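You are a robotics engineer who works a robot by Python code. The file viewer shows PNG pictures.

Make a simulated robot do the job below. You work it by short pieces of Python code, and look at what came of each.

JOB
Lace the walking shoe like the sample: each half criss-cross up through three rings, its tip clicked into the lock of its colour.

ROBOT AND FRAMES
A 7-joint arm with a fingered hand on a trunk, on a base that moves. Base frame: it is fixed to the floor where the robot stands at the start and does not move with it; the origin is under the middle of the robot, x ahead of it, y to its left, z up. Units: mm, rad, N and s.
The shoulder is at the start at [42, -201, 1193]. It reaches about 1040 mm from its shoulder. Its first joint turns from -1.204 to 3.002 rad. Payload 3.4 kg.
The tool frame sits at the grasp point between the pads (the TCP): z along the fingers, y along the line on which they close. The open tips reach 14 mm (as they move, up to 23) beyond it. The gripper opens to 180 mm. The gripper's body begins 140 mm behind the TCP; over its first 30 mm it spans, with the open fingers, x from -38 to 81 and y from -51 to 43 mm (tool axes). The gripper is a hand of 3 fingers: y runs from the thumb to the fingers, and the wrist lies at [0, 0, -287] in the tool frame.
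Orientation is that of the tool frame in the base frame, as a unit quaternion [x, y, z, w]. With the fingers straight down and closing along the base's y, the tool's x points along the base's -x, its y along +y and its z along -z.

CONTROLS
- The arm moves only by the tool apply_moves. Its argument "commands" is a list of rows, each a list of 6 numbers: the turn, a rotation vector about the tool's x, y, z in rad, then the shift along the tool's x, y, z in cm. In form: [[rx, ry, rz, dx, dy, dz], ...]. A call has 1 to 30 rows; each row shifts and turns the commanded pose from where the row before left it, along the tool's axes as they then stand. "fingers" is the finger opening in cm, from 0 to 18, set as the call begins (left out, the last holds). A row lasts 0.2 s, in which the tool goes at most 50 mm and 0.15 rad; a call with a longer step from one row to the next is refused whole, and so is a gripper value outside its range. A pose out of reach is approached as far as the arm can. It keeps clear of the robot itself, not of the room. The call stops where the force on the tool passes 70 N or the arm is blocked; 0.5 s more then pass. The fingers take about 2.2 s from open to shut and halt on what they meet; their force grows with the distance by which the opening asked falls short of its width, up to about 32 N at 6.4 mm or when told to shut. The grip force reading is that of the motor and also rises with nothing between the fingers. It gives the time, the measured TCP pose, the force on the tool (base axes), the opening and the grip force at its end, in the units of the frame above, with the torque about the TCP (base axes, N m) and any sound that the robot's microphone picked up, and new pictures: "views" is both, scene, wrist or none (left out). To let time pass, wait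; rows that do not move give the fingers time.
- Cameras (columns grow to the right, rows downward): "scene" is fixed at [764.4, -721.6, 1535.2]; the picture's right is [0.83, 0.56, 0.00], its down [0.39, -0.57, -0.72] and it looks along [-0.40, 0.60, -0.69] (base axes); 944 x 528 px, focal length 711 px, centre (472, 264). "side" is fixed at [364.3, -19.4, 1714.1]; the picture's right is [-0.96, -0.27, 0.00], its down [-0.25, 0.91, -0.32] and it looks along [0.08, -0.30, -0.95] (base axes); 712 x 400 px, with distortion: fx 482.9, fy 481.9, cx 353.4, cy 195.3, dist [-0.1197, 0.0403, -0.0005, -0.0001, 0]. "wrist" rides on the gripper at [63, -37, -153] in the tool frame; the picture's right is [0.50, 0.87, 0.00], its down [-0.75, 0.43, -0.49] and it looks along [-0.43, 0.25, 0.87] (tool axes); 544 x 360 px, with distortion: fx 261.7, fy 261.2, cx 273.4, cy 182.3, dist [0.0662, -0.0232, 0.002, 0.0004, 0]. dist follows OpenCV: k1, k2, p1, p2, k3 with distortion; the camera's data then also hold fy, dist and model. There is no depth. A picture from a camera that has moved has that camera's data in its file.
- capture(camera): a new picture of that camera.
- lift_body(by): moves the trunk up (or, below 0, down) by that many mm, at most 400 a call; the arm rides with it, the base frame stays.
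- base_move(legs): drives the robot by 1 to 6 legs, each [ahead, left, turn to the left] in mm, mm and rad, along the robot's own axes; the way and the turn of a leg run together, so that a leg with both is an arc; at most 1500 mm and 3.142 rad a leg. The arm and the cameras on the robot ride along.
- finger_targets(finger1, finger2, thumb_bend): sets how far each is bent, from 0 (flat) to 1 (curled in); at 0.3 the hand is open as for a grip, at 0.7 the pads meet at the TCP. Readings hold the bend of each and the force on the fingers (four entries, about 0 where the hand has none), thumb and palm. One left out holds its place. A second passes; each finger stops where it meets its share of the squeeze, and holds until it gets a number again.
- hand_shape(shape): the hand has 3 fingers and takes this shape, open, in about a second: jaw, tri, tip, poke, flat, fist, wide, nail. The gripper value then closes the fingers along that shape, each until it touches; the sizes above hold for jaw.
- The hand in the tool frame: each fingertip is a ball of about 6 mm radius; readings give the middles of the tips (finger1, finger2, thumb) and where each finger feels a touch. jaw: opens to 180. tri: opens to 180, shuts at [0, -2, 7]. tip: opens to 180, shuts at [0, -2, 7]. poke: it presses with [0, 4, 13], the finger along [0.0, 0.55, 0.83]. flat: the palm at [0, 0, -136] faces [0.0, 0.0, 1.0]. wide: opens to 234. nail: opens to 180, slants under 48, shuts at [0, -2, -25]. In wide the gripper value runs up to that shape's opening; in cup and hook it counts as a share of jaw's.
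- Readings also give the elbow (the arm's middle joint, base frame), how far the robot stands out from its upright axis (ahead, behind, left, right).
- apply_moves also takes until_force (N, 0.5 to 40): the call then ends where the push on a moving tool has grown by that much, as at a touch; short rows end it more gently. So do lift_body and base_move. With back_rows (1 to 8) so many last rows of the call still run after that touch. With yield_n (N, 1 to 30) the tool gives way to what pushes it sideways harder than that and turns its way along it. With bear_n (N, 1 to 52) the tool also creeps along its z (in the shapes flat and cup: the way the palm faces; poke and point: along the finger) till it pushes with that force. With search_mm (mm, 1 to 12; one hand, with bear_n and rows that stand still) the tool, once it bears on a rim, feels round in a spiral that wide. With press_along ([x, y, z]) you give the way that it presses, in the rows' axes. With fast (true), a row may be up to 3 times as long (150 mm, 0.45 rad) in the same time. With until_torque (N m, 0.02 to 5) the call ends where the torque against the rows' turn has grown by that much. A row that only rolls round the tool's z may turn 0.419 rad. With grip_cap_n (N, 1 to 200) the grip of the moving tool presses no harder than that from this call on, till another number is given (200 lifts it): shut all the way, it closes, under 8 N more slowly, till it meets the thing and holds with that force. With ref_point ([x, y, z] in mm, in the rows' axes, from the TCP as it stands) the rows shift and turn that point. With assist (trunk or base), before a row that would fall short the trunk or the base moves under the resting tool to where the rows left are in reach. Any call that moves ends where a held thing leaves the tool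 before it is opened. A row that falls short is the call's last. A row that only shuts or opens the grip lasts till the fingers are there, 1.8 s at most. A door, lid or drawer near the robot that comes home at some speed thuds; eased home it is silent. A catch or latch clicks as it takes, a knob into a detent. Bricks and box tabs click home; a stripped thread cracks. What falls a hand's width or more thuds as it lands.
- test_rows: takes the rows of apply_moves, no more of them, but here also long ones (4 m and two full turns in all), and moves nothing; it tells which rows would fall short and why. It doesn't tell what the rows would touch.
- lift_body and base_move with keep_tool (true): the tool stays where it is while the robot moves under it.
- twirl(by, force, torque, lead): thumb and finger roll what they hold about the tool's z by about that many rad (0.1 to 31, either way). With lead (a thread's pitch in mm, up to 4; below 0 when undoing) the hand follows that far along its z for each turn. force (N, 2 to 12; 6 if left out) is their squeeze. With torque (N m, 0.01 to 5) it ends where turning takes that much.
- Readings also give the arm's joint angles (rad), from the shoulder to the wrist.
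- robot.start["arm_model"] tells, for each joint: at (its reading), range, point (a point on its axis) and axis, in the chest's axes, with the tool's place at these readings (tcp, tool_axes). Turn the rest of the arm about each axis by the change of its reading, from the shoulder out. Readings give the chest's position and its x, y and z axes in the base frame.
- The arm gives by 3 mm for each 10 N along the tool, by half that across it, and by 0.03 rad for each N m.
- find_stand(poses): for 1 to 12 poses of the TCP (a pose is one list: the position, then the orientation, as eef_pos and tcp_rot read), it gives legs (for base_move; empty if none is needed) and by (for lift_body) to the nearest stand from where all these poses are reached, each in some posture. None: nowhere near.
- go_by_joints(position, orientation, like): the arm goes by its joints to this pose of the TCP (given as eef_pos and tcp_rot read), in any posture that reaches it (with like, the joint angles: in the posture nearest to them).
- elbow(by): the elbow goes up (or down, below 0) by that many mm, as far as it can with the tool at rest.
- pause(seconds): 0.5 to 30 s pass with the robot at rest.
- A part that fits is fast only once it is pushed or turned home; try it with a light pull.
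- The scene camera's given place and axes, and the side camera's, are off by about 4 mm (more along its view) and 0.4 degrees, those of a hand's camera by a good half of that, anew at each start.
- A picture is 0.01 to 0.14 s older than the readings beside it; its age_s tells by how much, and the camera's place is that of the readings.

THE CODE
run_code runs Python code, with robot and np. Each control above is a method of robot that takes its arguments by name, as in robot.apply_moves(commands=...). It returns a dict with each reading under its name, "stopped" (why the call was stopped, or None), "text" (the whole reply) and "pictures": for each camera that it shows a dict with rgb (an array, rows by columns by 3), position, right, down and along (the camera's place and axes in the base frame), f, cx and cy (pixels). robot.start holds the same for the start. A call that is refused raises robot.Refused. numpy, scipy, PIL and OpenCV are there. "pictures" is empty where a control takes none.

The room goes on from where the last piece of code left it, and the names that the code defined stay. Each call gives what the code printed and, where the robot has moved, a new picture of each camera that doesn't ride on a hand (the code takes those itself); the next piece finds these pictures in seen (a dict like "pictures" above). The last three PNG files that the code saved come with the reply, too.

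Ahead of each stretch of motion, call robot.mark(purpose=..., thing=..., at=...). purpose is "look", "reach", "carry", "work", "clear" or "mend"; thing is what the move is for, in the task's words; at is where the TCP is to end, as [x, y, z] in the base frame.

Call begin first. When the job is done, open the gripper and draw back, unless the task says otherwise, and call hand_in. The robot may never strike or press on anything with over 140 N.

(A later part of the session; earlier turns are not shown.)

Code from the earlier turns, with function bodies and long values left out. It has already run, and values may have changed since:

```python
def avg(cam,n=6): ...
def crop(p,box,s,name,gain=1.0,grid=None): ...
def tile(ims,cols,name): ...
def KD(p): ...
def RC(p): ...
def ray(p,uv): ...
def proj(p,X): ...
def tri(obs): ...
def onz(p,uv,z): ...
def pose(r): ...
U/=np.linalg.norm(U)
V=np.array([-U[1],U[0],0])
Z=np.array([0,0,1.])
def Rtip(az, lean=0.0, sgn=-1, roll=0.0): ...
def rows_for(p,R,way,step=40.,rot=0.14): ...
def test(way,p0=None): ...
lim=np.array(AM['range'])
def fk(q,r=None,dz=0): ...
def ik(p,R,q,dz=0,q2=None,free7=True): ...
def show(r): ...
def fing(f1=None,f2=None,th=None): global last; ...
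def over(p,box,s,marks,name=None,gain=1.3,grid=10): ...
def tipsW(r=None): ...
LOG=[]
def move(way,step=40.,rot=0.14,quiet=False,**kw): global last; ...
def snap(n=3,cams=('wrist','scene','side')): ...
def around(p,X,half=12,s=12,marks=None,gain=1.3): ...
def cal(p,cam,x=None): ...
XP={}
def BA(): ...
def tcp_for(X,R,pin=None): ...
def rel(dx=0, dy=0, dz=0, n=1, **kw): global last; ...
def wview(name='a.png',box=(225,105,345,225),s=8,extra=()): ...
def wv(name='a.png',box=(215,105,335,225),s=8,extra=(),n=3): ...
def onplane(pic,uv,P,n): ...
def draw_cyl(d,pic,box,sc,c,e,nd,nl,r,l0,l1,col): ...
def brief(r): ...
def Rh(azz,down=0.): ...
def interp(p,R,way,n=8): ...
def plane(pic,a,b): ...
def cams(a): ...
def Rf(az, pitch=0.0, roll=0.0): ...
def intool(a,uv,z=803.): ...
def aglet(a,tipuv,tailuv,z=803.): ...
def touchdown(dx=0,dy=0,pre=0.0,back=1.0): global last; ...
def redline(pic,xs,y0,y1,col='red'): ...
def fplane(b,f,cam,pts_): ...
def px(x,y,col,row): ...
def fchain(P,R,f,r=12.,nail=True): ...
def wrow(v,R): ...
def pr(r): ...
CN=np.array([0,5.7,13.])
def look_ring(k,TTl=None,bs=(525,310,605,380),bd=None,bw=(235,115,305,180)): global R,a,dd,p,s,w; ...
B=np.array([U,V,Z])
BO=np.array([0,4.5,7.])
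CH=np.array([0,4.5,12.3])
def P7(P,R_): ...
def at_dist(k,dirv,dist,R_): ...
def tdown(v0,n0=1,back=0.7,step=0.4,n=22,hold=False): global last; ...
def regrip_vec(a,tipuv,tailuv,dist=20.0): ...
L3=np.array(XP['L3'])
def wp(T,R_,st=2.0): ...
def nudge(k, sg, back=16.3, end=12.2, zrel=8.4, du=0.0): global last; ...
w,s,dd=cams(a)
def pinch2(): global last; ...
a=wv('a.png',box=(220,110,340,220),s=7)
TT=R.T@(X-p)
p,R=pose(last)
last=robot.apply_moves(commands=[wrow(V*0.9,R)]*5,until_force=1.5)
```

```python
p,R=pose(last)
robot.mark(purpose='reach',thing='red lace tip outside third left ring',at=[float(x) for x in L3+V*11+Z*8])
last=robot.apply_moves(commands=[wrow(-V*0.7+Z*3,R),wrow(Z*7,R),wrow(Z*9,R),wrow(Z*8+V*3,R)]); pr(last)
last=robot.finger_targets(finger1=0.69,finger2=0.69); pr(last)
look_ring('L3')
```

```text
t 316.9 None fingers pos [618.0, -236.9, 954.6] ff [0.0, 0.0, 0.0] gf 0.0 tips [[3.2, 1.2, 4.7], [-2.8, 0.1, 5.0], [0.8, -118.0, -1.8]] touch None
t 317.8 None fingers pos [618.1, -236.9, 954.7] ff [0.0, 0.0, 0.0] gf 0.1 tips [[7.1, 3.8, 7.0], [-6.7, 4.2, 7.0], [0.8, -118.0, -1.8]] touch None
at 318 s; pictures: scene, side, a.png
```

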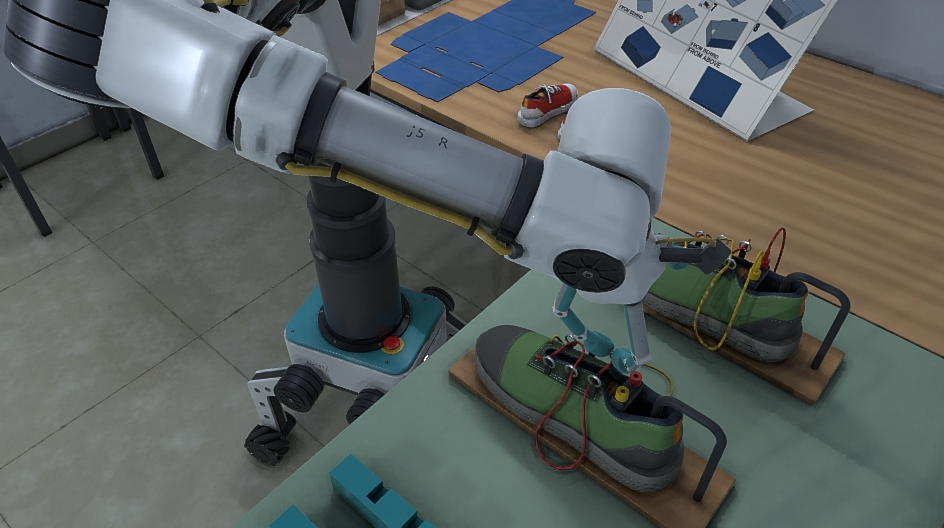

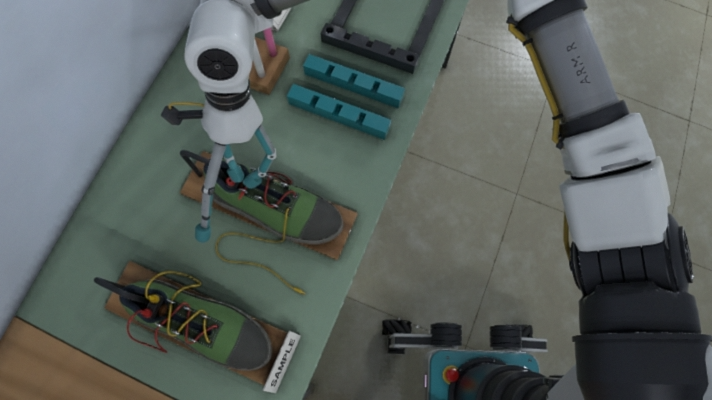

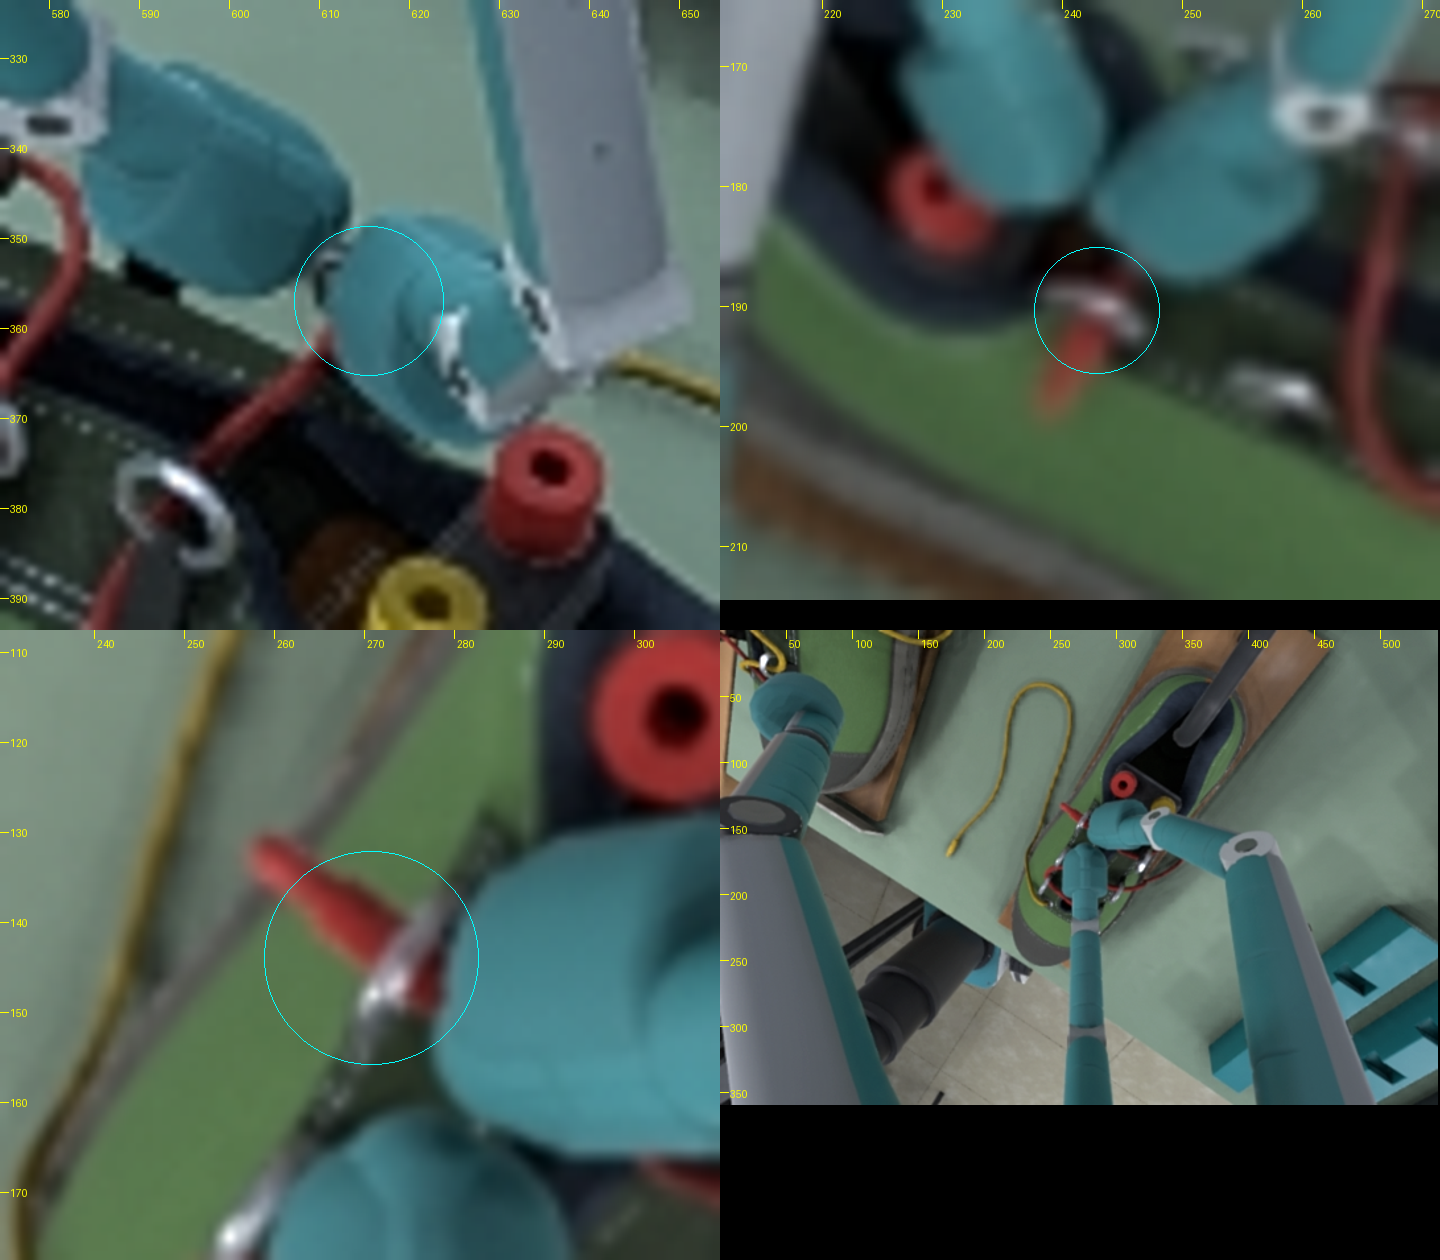

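```python
print(last['text'])
look_ring('L3')
crop(a['scene'],(380,150,780,450),3,'b.png',1.1,50)
crop(a['side'],(150,100,450,330),4,'c.png',1.1,50)
```

```text
clock: 317.8
eef_pos: [618.1, -236.9, 954.7]
tcp_rot: [0.989, -0.06, 0.01, -0.133]
force: [0.0, -0.6, 0.6]
mean force: [-0.16, -0.08, -0.09]
ft_torque: [0.0, 0.01, 0.01]
grip_width: 107.7
gripper_force: 0.1
shape: fingers
bend: [0.69, 0.69, 0.17]
finger forces: [0.0, 0.0, 0.0, 0.0, 0.0, 0.0]
fingertips: [[7.1, 3.8, 7.0], [-6.7, 4.2, 7.0], [0.8, -118.0, -1.8]]
joint angles: [-0.635, 2.077, 0.398, 1.566, -0.916, 1.098, -1.133]
elbow: [302.4, -476.3, 1328.4]
trunk travel left (down, up): [-305.0, 238.0]
robot x, y, heading: [-1.7, 2.5, 0.218]
stands out: [632.0, 291.0, 270.0, 615.0]
chest position: [25.1, -1.8, 1198.7]
chest axes: [[0.9732, 0.2187, -0.0708], [-0.2189, 0.9757, 0.0058], [0.0704, 0.0099, 0.9975]]
at 318 s; pictures: a.png, b.png, c.png
```

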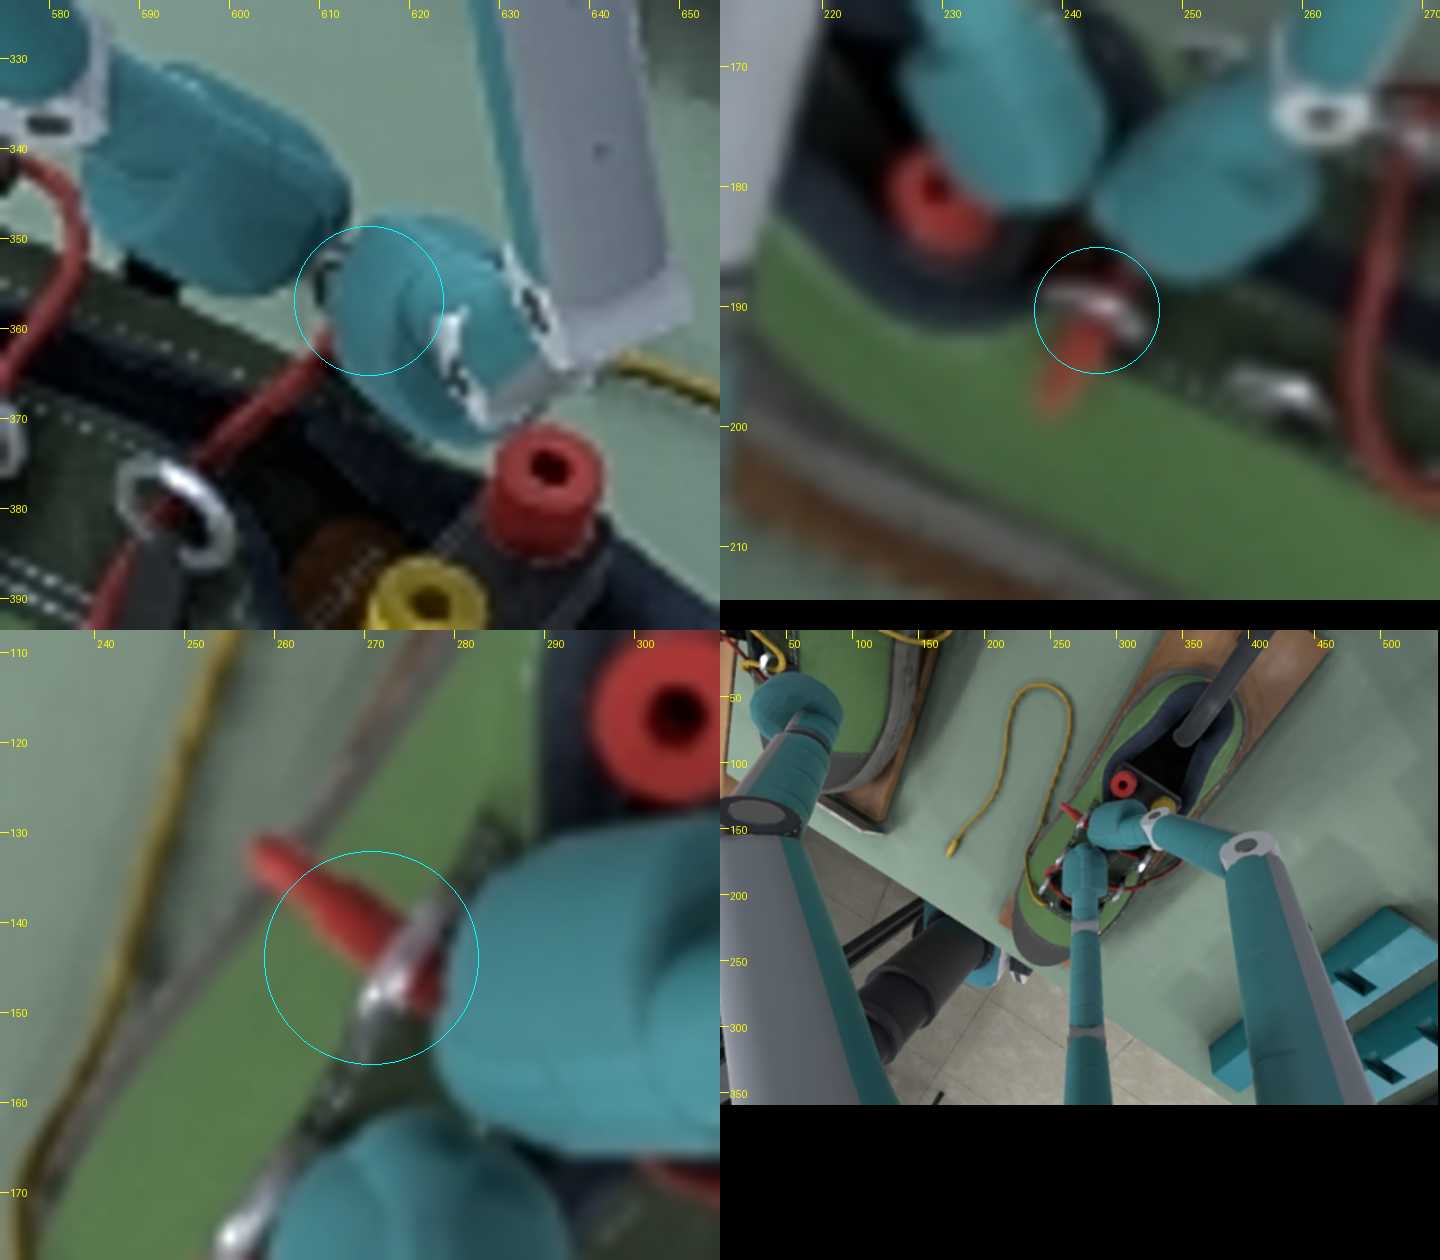

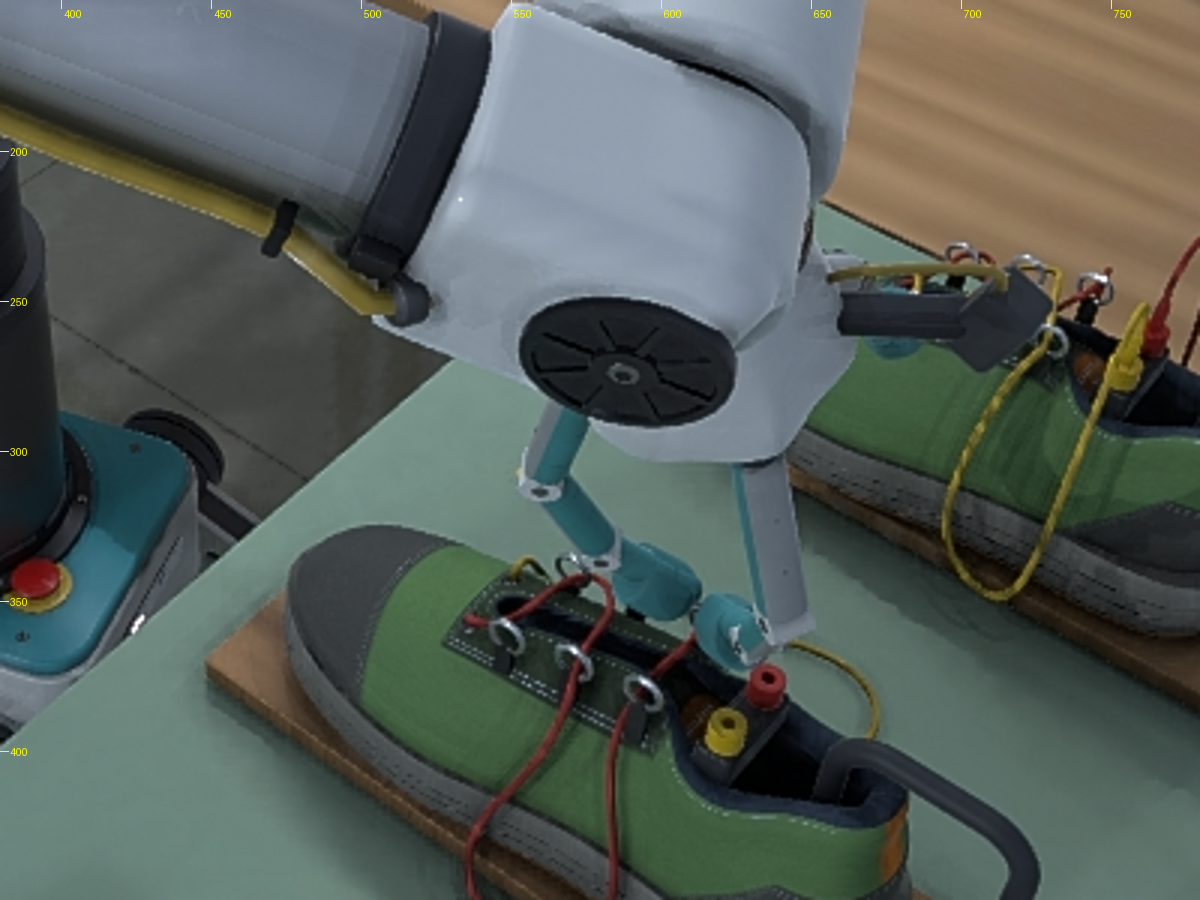

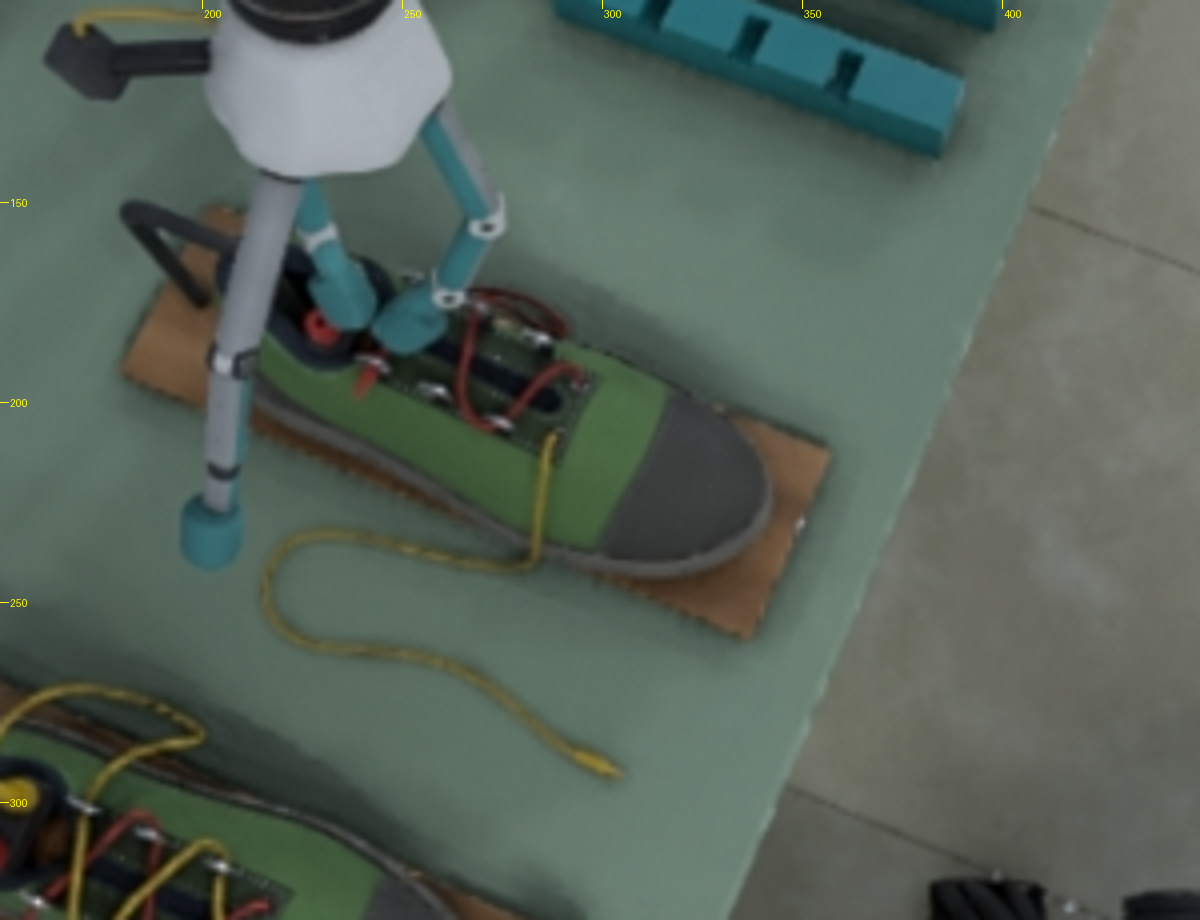

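```python
X,res=tri([(w,(257.3,131.5)),(dd,(238.3,199.8))]); print(X,res,B@(X-L3))
Xr,res=tri([(w,(273.8,144.0)),(dd,(243.0,189.3))]); print('ringtop',Xr,res,B@(Xr-L3))
for z in (918,919,920,921,922):
    print(z,B@(onz(w,(257.3,131.5),z)-L3),B@(onz(w,(277.5,148.0),z)-L3))
print(BO,CH,CN,TT)
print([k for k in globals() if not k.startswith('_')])
```

```text
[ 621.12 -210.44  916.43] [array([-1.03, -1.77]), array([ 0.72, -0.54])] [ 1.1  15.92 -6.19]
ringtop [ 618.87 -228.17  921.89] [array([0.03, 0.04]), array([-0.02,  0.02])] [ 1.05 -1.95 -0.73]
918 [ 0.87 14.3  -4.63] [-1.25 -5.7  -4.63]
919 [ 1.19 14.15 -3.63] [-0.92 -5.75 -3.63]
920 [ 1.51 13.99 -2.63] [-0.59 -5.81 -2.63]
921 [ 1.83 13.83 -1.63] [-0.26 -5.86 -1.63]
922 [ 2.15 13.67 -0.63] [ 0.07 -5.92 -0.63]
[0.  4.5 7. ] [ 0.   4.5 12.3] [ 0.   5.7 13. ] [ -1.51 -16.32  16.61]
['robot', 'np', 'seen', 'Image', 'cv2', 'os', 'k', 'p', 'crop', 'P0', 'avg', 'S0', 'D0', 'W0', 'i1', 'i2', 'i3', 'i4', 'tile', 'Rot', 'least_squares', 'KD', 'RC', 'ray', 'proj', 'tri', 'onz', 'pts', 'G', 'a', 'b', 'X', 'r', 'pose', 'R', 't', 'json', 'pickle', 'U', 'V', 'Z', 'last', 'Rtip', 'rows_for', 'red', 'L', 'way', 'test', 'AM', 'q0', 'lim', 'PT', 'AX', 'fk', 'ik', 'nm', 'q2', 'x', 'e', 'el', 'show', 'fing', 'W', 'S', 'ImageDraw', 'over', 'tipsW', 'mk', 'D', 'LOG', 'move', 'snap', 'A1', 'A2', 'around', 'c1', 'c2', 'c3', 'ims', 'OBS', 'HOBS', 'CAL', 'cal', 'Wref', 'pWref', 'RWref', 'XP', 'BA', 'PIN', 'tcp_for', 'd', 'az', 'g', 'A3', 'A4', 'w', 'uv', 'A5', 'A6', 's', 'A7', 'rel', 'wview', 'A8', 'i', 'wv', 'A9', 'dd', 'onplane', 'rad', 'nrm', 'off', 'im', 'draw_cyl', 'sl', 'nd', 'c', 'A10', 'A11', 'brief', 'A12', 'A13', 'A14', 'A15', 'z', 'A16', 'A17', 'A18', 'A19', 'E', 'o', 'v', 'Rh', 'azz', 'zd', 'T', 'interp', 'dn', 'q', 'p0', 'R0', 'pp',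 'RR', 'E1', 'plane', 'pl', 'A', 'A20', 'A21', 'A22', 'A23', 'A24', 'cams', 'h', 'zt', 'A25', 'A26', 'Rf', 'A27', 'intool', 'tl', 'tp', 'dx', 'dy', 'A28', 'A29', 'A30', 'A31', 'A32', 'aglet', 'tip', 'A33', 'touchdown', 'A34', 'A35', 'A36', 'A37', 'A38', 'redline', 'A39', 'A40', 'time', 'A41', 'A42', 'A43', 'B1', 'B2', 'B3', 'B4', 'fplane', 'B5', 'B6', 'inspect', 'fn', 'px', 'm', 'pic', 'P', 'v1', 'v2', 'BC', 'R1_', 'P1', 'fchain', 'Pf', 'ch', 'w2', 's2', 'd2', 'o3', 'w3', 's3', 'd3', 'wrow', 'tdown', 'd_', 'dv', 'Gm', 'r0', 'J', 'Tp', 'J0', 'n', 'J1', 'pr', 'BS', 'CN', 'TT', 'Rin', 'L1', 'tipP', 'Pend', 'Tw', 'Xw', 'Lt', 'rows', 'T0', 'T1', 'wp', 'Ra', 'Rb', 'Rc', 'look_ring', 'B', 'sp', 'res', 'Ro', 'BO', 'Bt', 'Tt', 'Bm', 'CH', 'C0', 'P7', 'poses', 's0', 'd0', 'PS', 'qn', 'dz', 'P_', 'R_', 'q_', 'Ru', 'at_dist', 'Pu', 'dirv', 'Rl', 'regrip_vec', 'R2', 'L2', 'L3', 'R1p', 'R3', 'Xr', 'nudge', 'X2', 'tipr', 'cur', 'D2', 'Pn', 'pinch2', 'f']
at 318 s; pictures: none, as the robot has not moved
```

```python
def ringpts(k,rad=7.4,n=16):
    return [(XP[k]+rad*(np.cos(t)*U+np.sin(t)*Z),0.3,(0,255,255)) for t in np.linspace(0,2*np.pi,n,endpoint=False)]
mk=ringpts('L3')+ringpts('L2')+[(XP['Rlock'],7.5,(0,255,0)),(XP['Ylock'],7.5,(0,255,0))]
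i1=over(w,(240,100,330,180),9,mk); i2=over(dd,(220,170,275,215),14,mk)
tile([i1,i2],2,'a.png')
print(proj(w,XP['Rlock']),B@(onz(w,(304.5,117),923.6)-XP['Rlock']))
print(B@(onz(w,(273.8,144.0),929.6)-L3))
```

```text
[300.66 115.69] [ 0.71 -2.78  0.01]
[ 3.58 -2.49  6.97]
at 318 s; pictures: a.png
```

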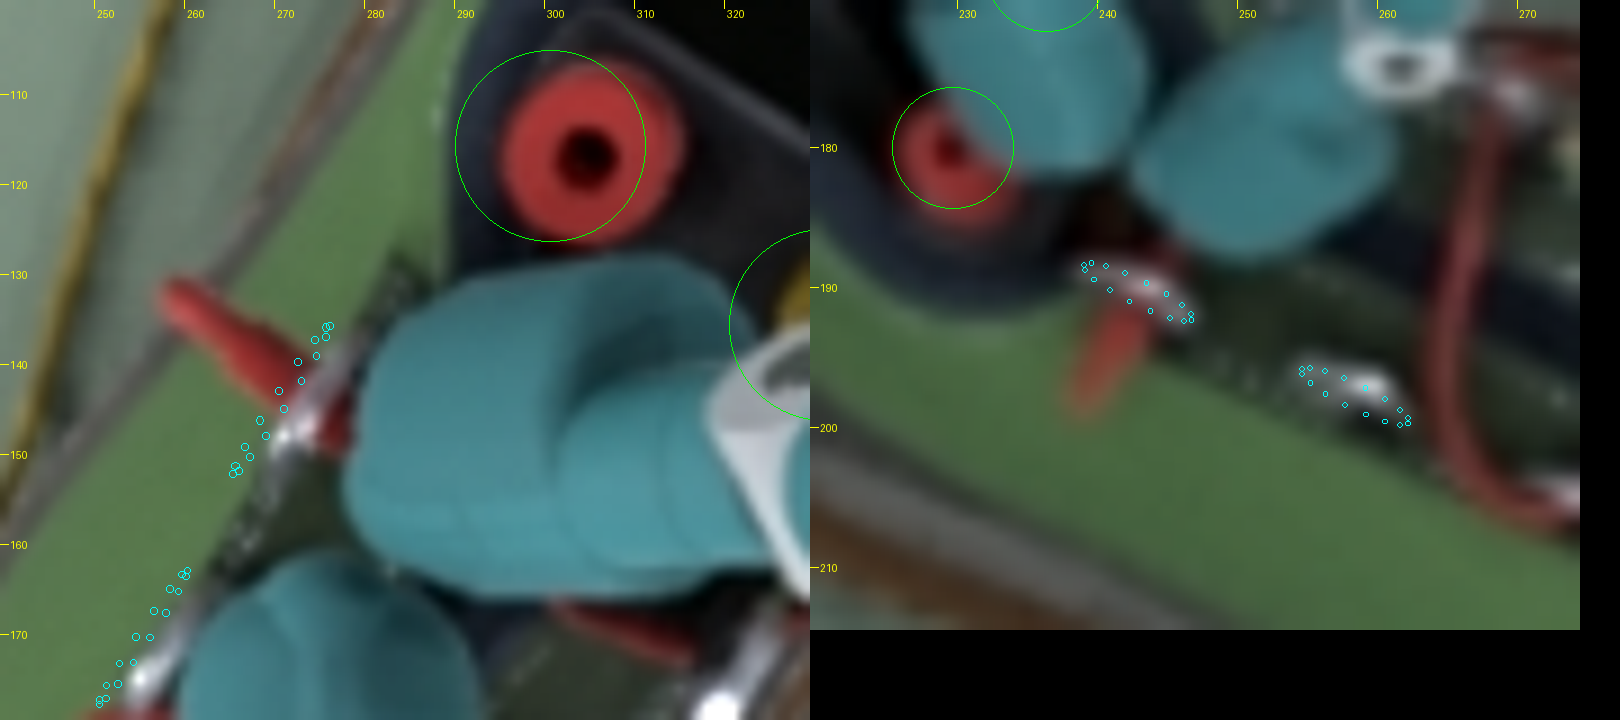

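```python
ims=[]
for i in (67,84,86,94,95,106,112,113):
    o=LOG[i]; w_,s_,d_=cams(o); p_,R_=pose(o['r'])
    u=proj(s_,p_+R_@np.array([0,4,5])).astype(int)
    ims.append(crop(o['scene'],(u[0]-50,u[1]-45,u[0]+50,u[1]+35),5,None,1.3))
    print(i,p_,np.round(R_.T@(s_['position']-p_)/np.linalg.norm(s_['position']-p_),2))
tile(ims,4,'a.png')
ims=[]
for i in (67,84,86,94,95,106,112,113):
    o=LOG[i]
    ims.append(crop(o['wrist'],(235,115,335,195),5,None,1.3))
tile(ims,4,'b.png')
```

```text
67 [ 540.8 -236.9  932.6] [ 0.34  0.56 -0.75]
84 [ 555.   -55.  1050.6] [ 0.23  0.57 -0.79]
86 [ 503.3  -63.  1262.3] [ 0.34  0.58 -0.74]
94 [ 575.4 -239.7  943.8] [-0.31 -0.63 -0.71]
95 [ 587.8 -245.5  930.4] [-0.3  -0.66 -0.69]
106 [ 646.9 -407.4 1187.9] [-0.22 -0.9  -0.37]
112 [ 602.7 -247.2  947.9] [ 0.29  0.53 -0.8 ]
113 [ 617.6 -248.7  937.4] [ 0.25  0.49 -0.83]
at 318 s; pictures: a.png, b.png
```

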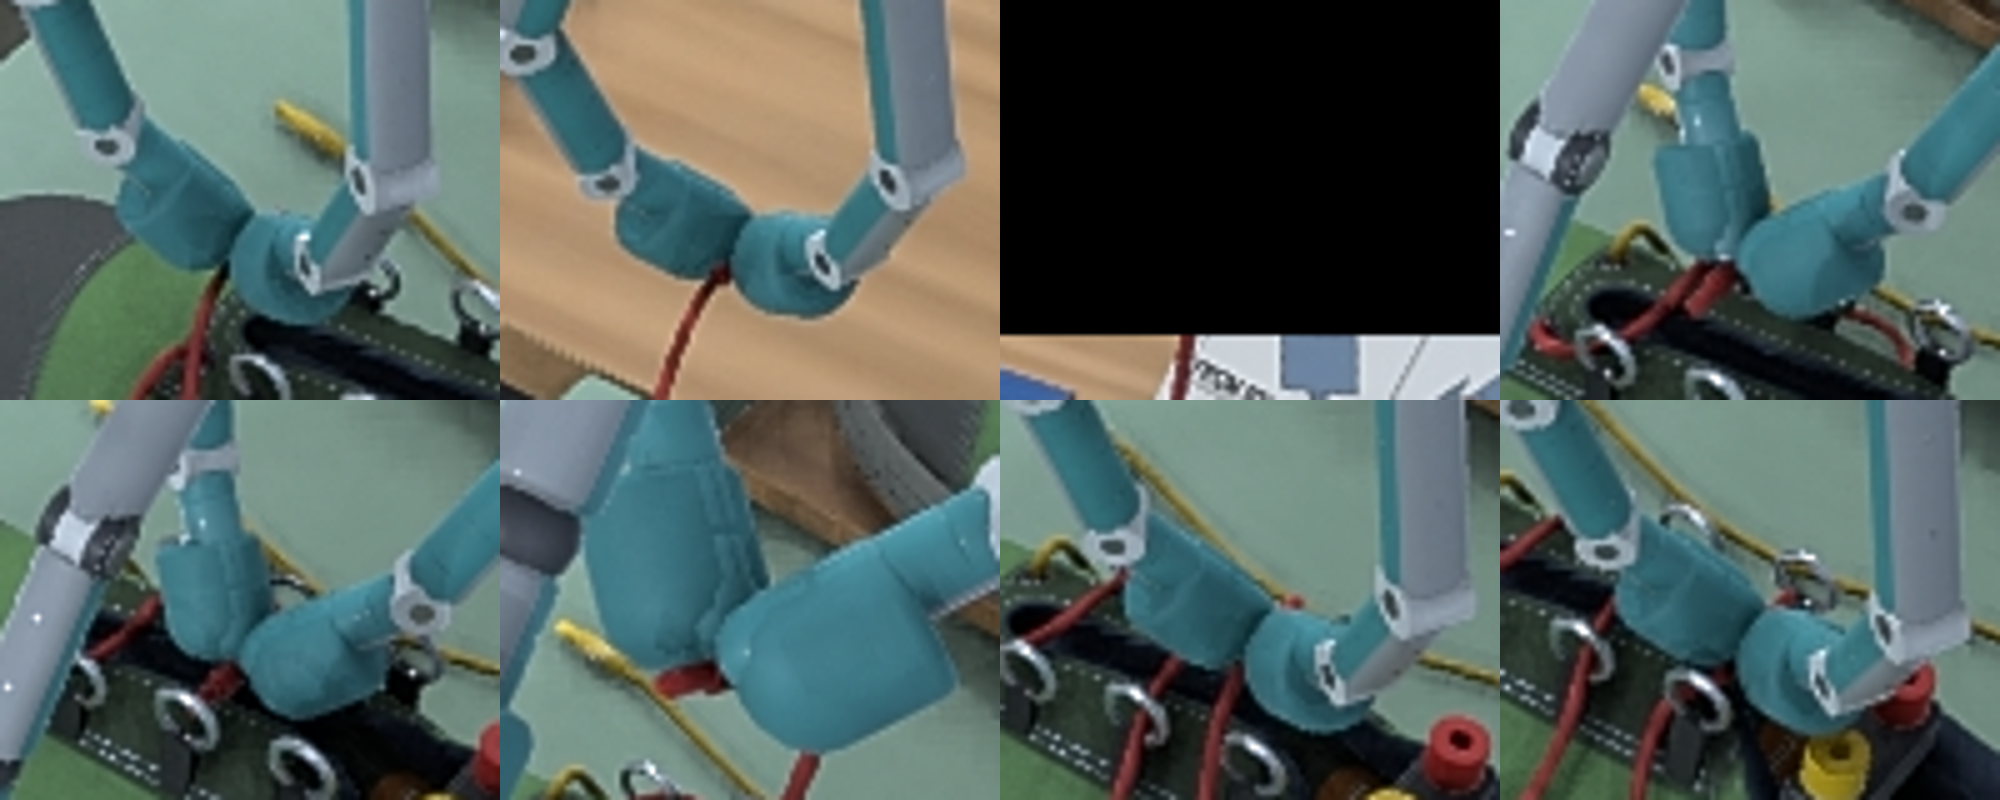

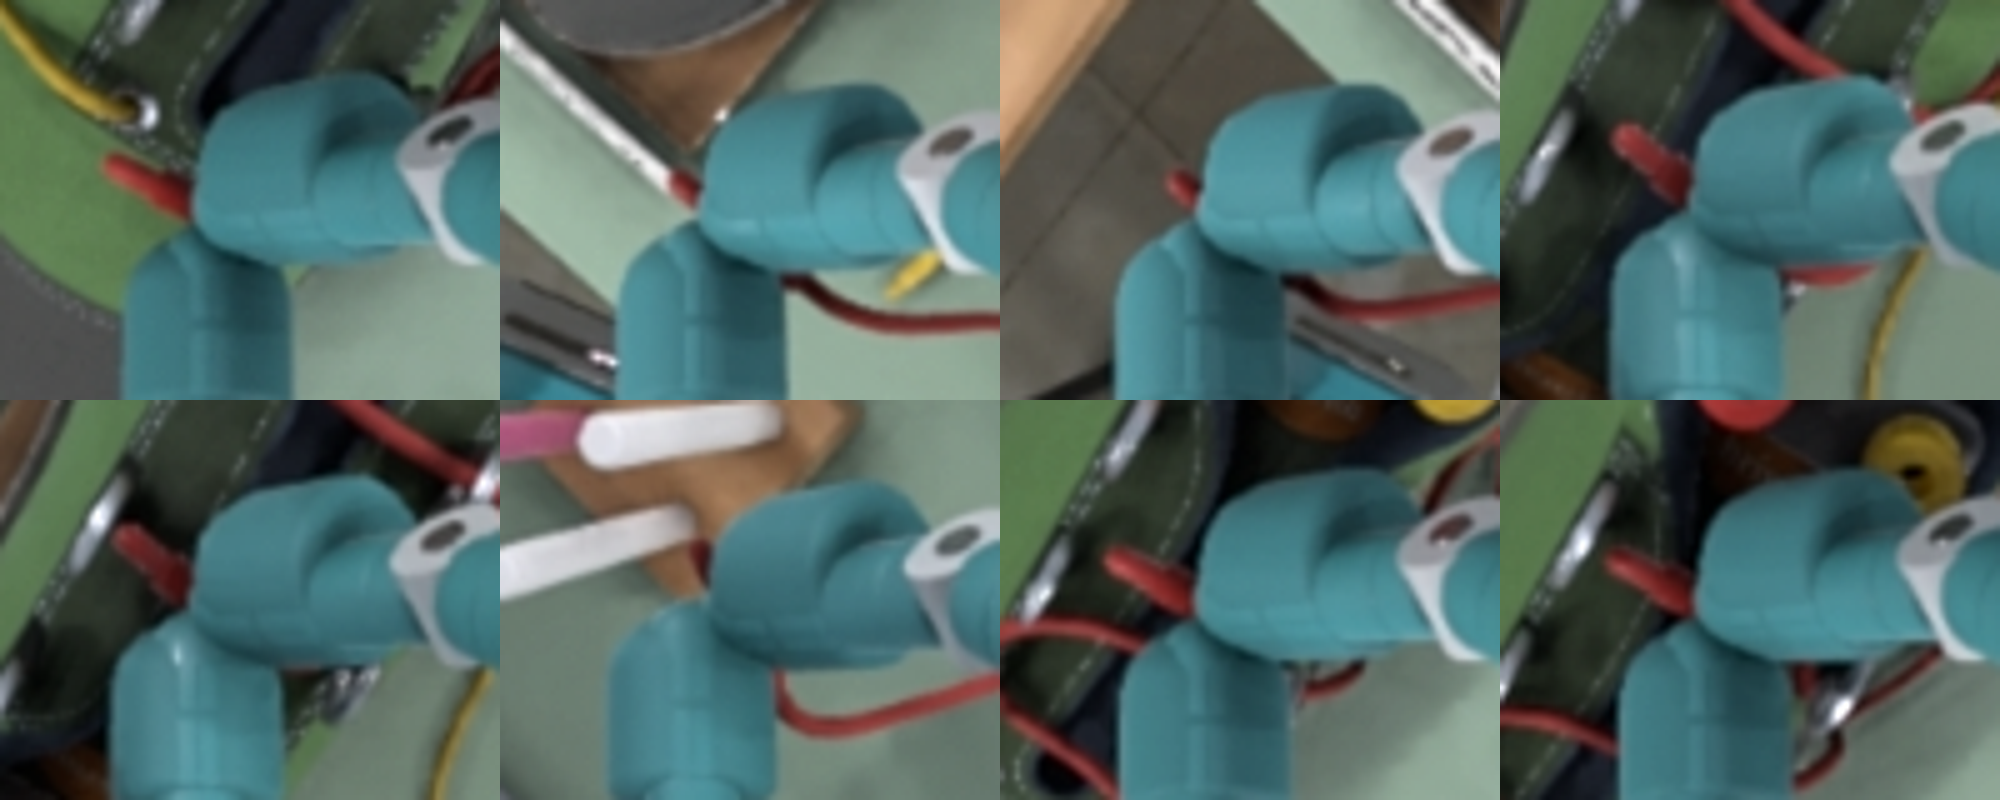

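```python
off=np.array([3.8,1.3])
X,res=tri([(w,np.array((257.3,131.5))-off),(dd,(238.3,199.8))]); print(X,res,B@(X-L3))
for z in (917,919.4,921):
    print(z,B@(onz(w,np.array((257.3,131.5))-off,z)-L3),B@(onz(w,np.array((267.5,139.6))-off,z)-L3),B@(onz(w,np.array((277.5,148.0))-off,z)-L3))
print(lim)
for az_,ln in ((-97,-60),(-97,-50),(-110,-60),(-120,-60),(83,-60),(83,-50),(100,-60),(115,-60)):
    R_=Rtip(az_,ln); P_=XP['Rlock']-R_@np.array([0,-14.5,16.5])
    r=robot.find_stand(poses=[P7(P_,R_)]); print(az_,ln,P_,r if not isinstance(r,dict) else {k:r[k] for k in r if k in('legs','by','text')})
```

```text
[ 620.86 -208.82  919.23] [array([-0.27, -0.47]), array([ 0.19, -0.14])] [ 0.65 17.5  -3.4 ]
917 [-0.27 17.53 -5.63] [-1.19  7.5  -5.63] [-2.41 -2.58 -5.63]
919.4 [ 0.51 17.11 -3.23] [-0.4   7.21 -3.23] [-1.61 -2.75 -3.23]
921 [ 1.03 16.84 -1.63] [ 0.13  7.02 -1.63] [-1.07 -2.86 -1.63]
[[-1.15  2.97]
 [-0.4   2.57]
 [-2.57  2.57]
 [ 0.03  2.51]
 [-2.86  2.86]
 [-2.01  2.01]
 [-3.    3.  ]]
-97 -60 [ 645.93 -244.43  944.39] {'text': 'legs: []\nby: -100.0', 'legs': [], 'by': -100.0}
-97 -50 [ 646.39 -240.74  945.3 ] {'text': 'legs: []\nby: 0.0', 'legs': [], 'by': 0.0}
-110 -60 [ 644.38 -244.06  944.39] {'text': 'legs: []\nby: 0.0', 'legs': [], 'by': 0.0}
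-120 -60 [ 643.27 -243.54  944.39] {'text': 'legs: []\nby: 0.0', 'legs': [], 'by': 0.0}
83 -60 [ 647.65 -230.46  944.39] {'text': 'legs: []\nby: -100.0', 'legs': [], 'by': -100.0}
83 -50 [ 647.2  -234.15  945.3 ] {'text': 'legs: []\nby: -100.0', 'legs': [], 'by': -100.0}
100 -60 [ 645.57 -230.51  944.39] {'text': 'legs: []\nby: 0.0', 'legs': [], 'by': 0.0}
115 -60 [ 643.82 -231.07  944.39] {'text': 'legs: []\nby: 0.0', 'legs': [], 'by': 0.0}
at 318 s; pictures: scene, side
```

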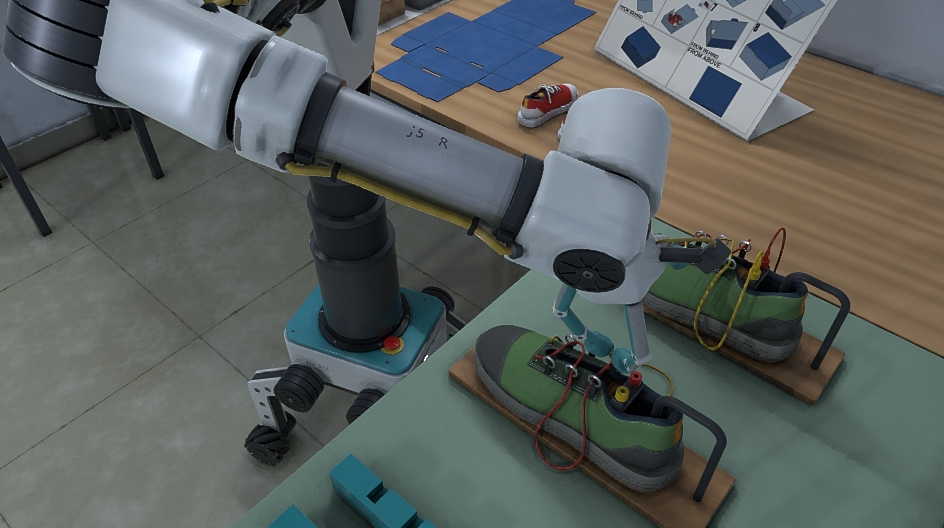

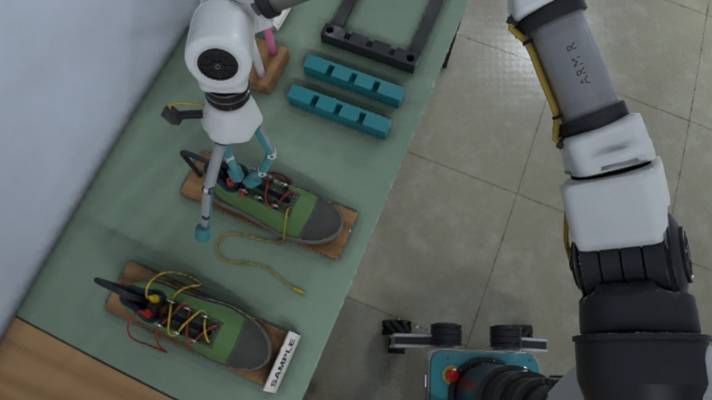

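```python
Ro=Rtip(83,-18)
Bt=L3+U*(-0.2)+V*9.5+Z*1.5
Pend=Bt-Ro@BO
robot.mark(purpose='reach',thing='red lace tip outside the third left ring',at=[float(x) for x in Pend])
p,R=pose(last)
way=[((p+Pend)/2*[1,1,0]+[0,0,952]+V*4,Rtip(83,-3),12),(Pend+Z*11,Ro,8)]
test([(x[0],x[1]) for x in way])
move(way,rot=0.1,until_force=1.5,quiet=True); pr(last)
look_ring('L3')
print(B@(p+R@BO-L3))
```

```text
every row is in reach
fingertips at the last pose, as now bent (base frame): [[626.0, -216.0, 936.0], [612.0, -215.0, 936.0], [634.0, -98.0, 906.0]]
  err [-0.92 -0.34  1.21] [ 0.14  0.14 -0.11]
t 319.9 None fingers pos [618.9, -210.6, 941.6] ff [0.0, 0.1, 0.0] gf 0.0 tips [[7.1, 3.8, 7.0], [-6.7, 4.2, 7.0], [0.8, -118.0, -1.8]] touch None
[-1.1   9.06 13.69]
at 320 s; pictures: scene, side, a.png
```

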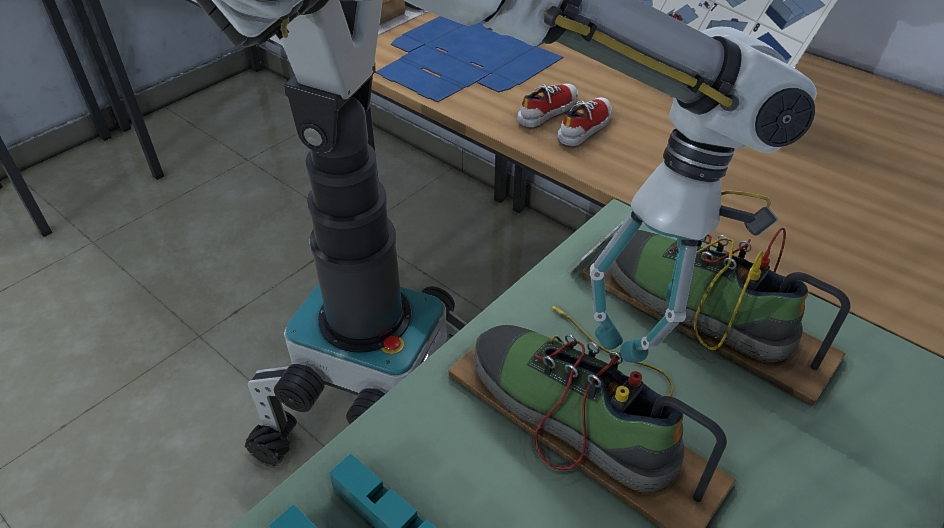

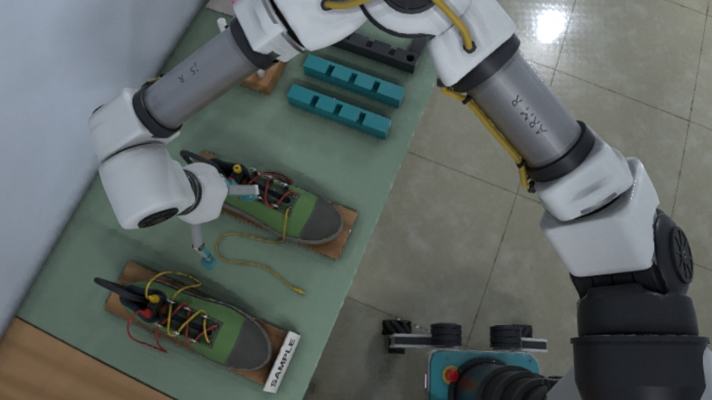

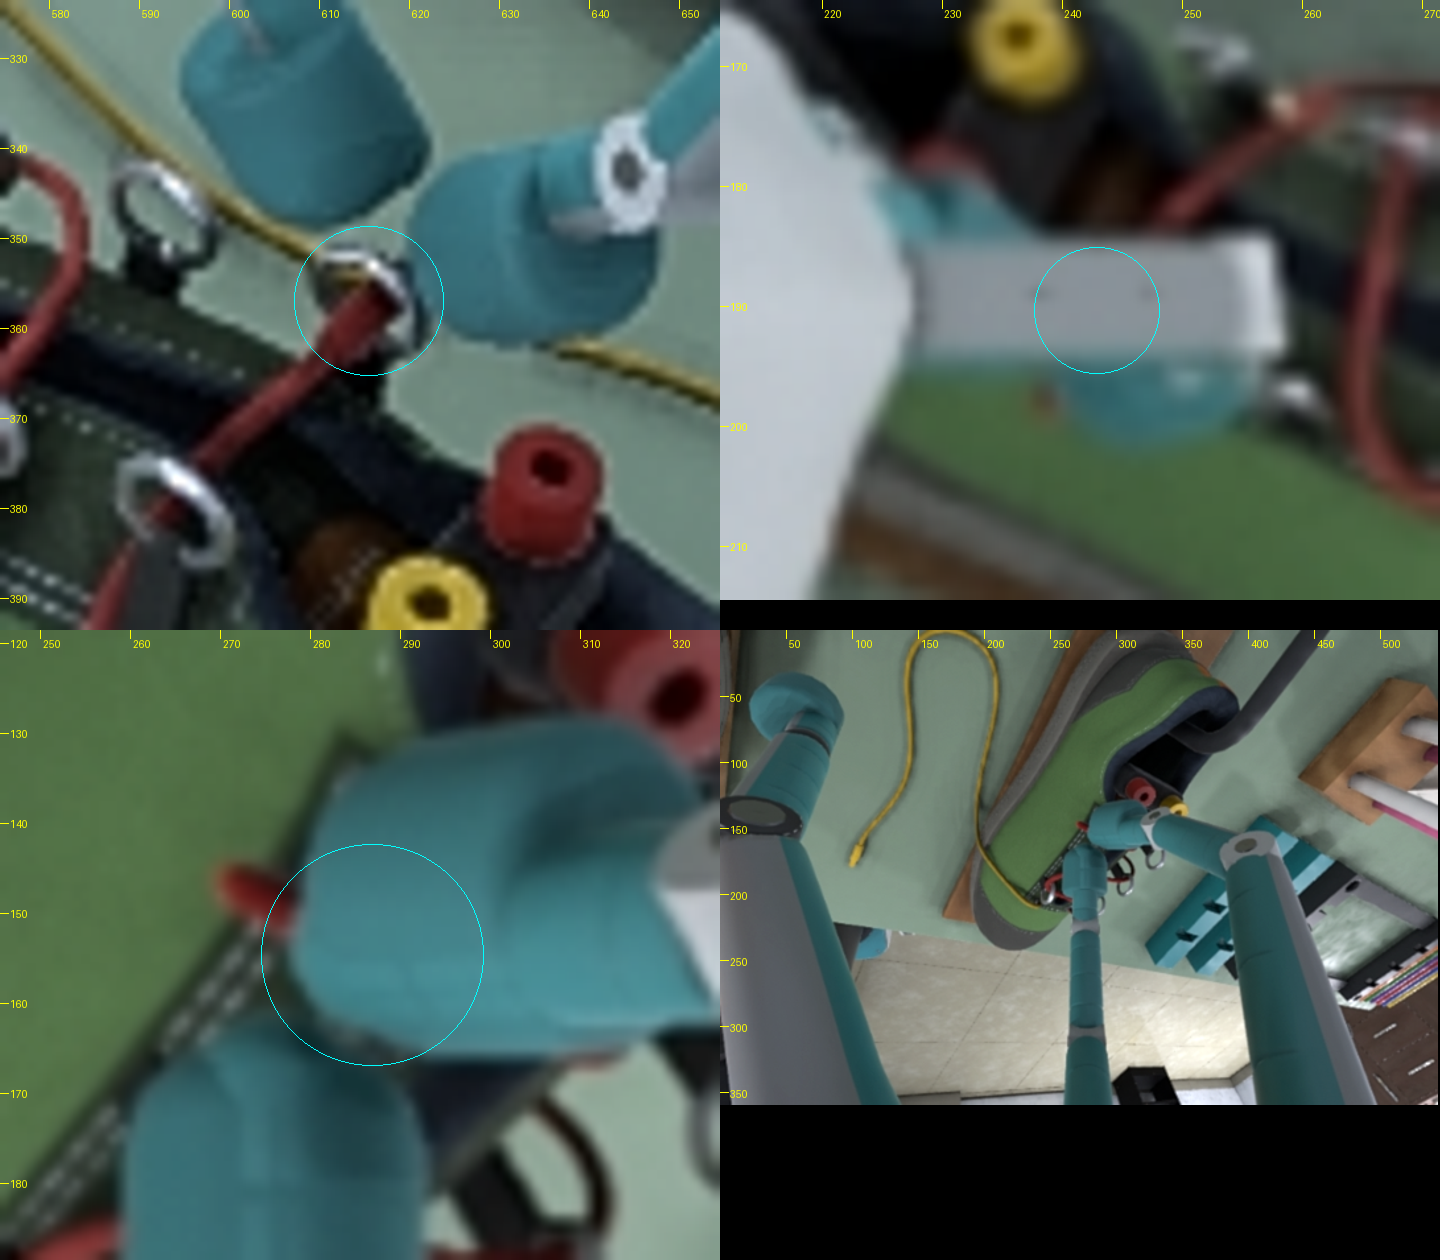

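```python
Xt=L3+U*0.65+V*17.3-Z*3.3
print(proj(w,Xt),proj(w,XP['Rlock']),proj(w,XP['Ylock']))
print('tip by wrist',B@(onz(w,(269.6,145.8),Xt[2])-L3),' lock',B@(onz(w,(320.6,125.6),923.6)-XP['Rlock']))
X,res=tri([(w,(269.6,145.8)),(dd,(238.3,199.8))]); print(B@(X-L3),res)
print('scene aglet', tri([(s,(616.5,356.8)),(w,proj(w,L3+V*1-Z*3.3))]))
print(last['joint angles'],last['elbow'])
```

```text
[266.4  143.73] [318.9  124.32] [344.57 136.95]
tip by wrist [ 0.09 14.25 -3.3 ]  lock [-0.26 -1.79  0.01]
[ 0.67 17.04 -0.86] [array([-2.02, -0.24]), array([-0.03, -0.82])]
scene aglet (array([ 618.75, -224.13,  921.06]), [array([0.16, 0.16]), array([-0.13,  0.3 ])])
[-0.824, 2.508, 0.527, 1.494, -1.161, 1.333, -0.731] [391.0, -340.3, 1374.7]
at 320 s; pictures: none, as the robot has not moved
```

```python
p,R=pose(last); c=B@(p+R@BO-L3); print(c)
dz=c[2]-2.2
rows=[wrow(-Z*(dz-3)/3+U*(0.1-c[0])/3,R)]*3+[wrow(-Z*1.0,R)]*3+[wrow(-V*0.6,R)]*6+[wrow(V*0.4,R)]
last=robot.apply_moves(commands=rows,until_force=0.9,back_rows=1); pr(last)
print([l for l in last['text'].split('\n') if 'touch' in l])
look_ring('L3'); print(B@(p+R@BO-L3))
```

```text
[-1.1   9.06 13.69]
t 322.6 None fingers pos [619.4, -213.2, 931.0] ff [0.3, 0.1, 0.0] gf 1.0 tips [[7.1, 3.8, 7.0], [-6.7, 4.2, 7.0], [0.8, -118.0, -1.8]] touch [[5.8, 10.7, 9.1], None, None]
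['touch: [[5.8, 10.7, 9.1], -, -]']
[-0.27  6.55  3.08]
at 323 s; pictures: scene, side, a.png
```

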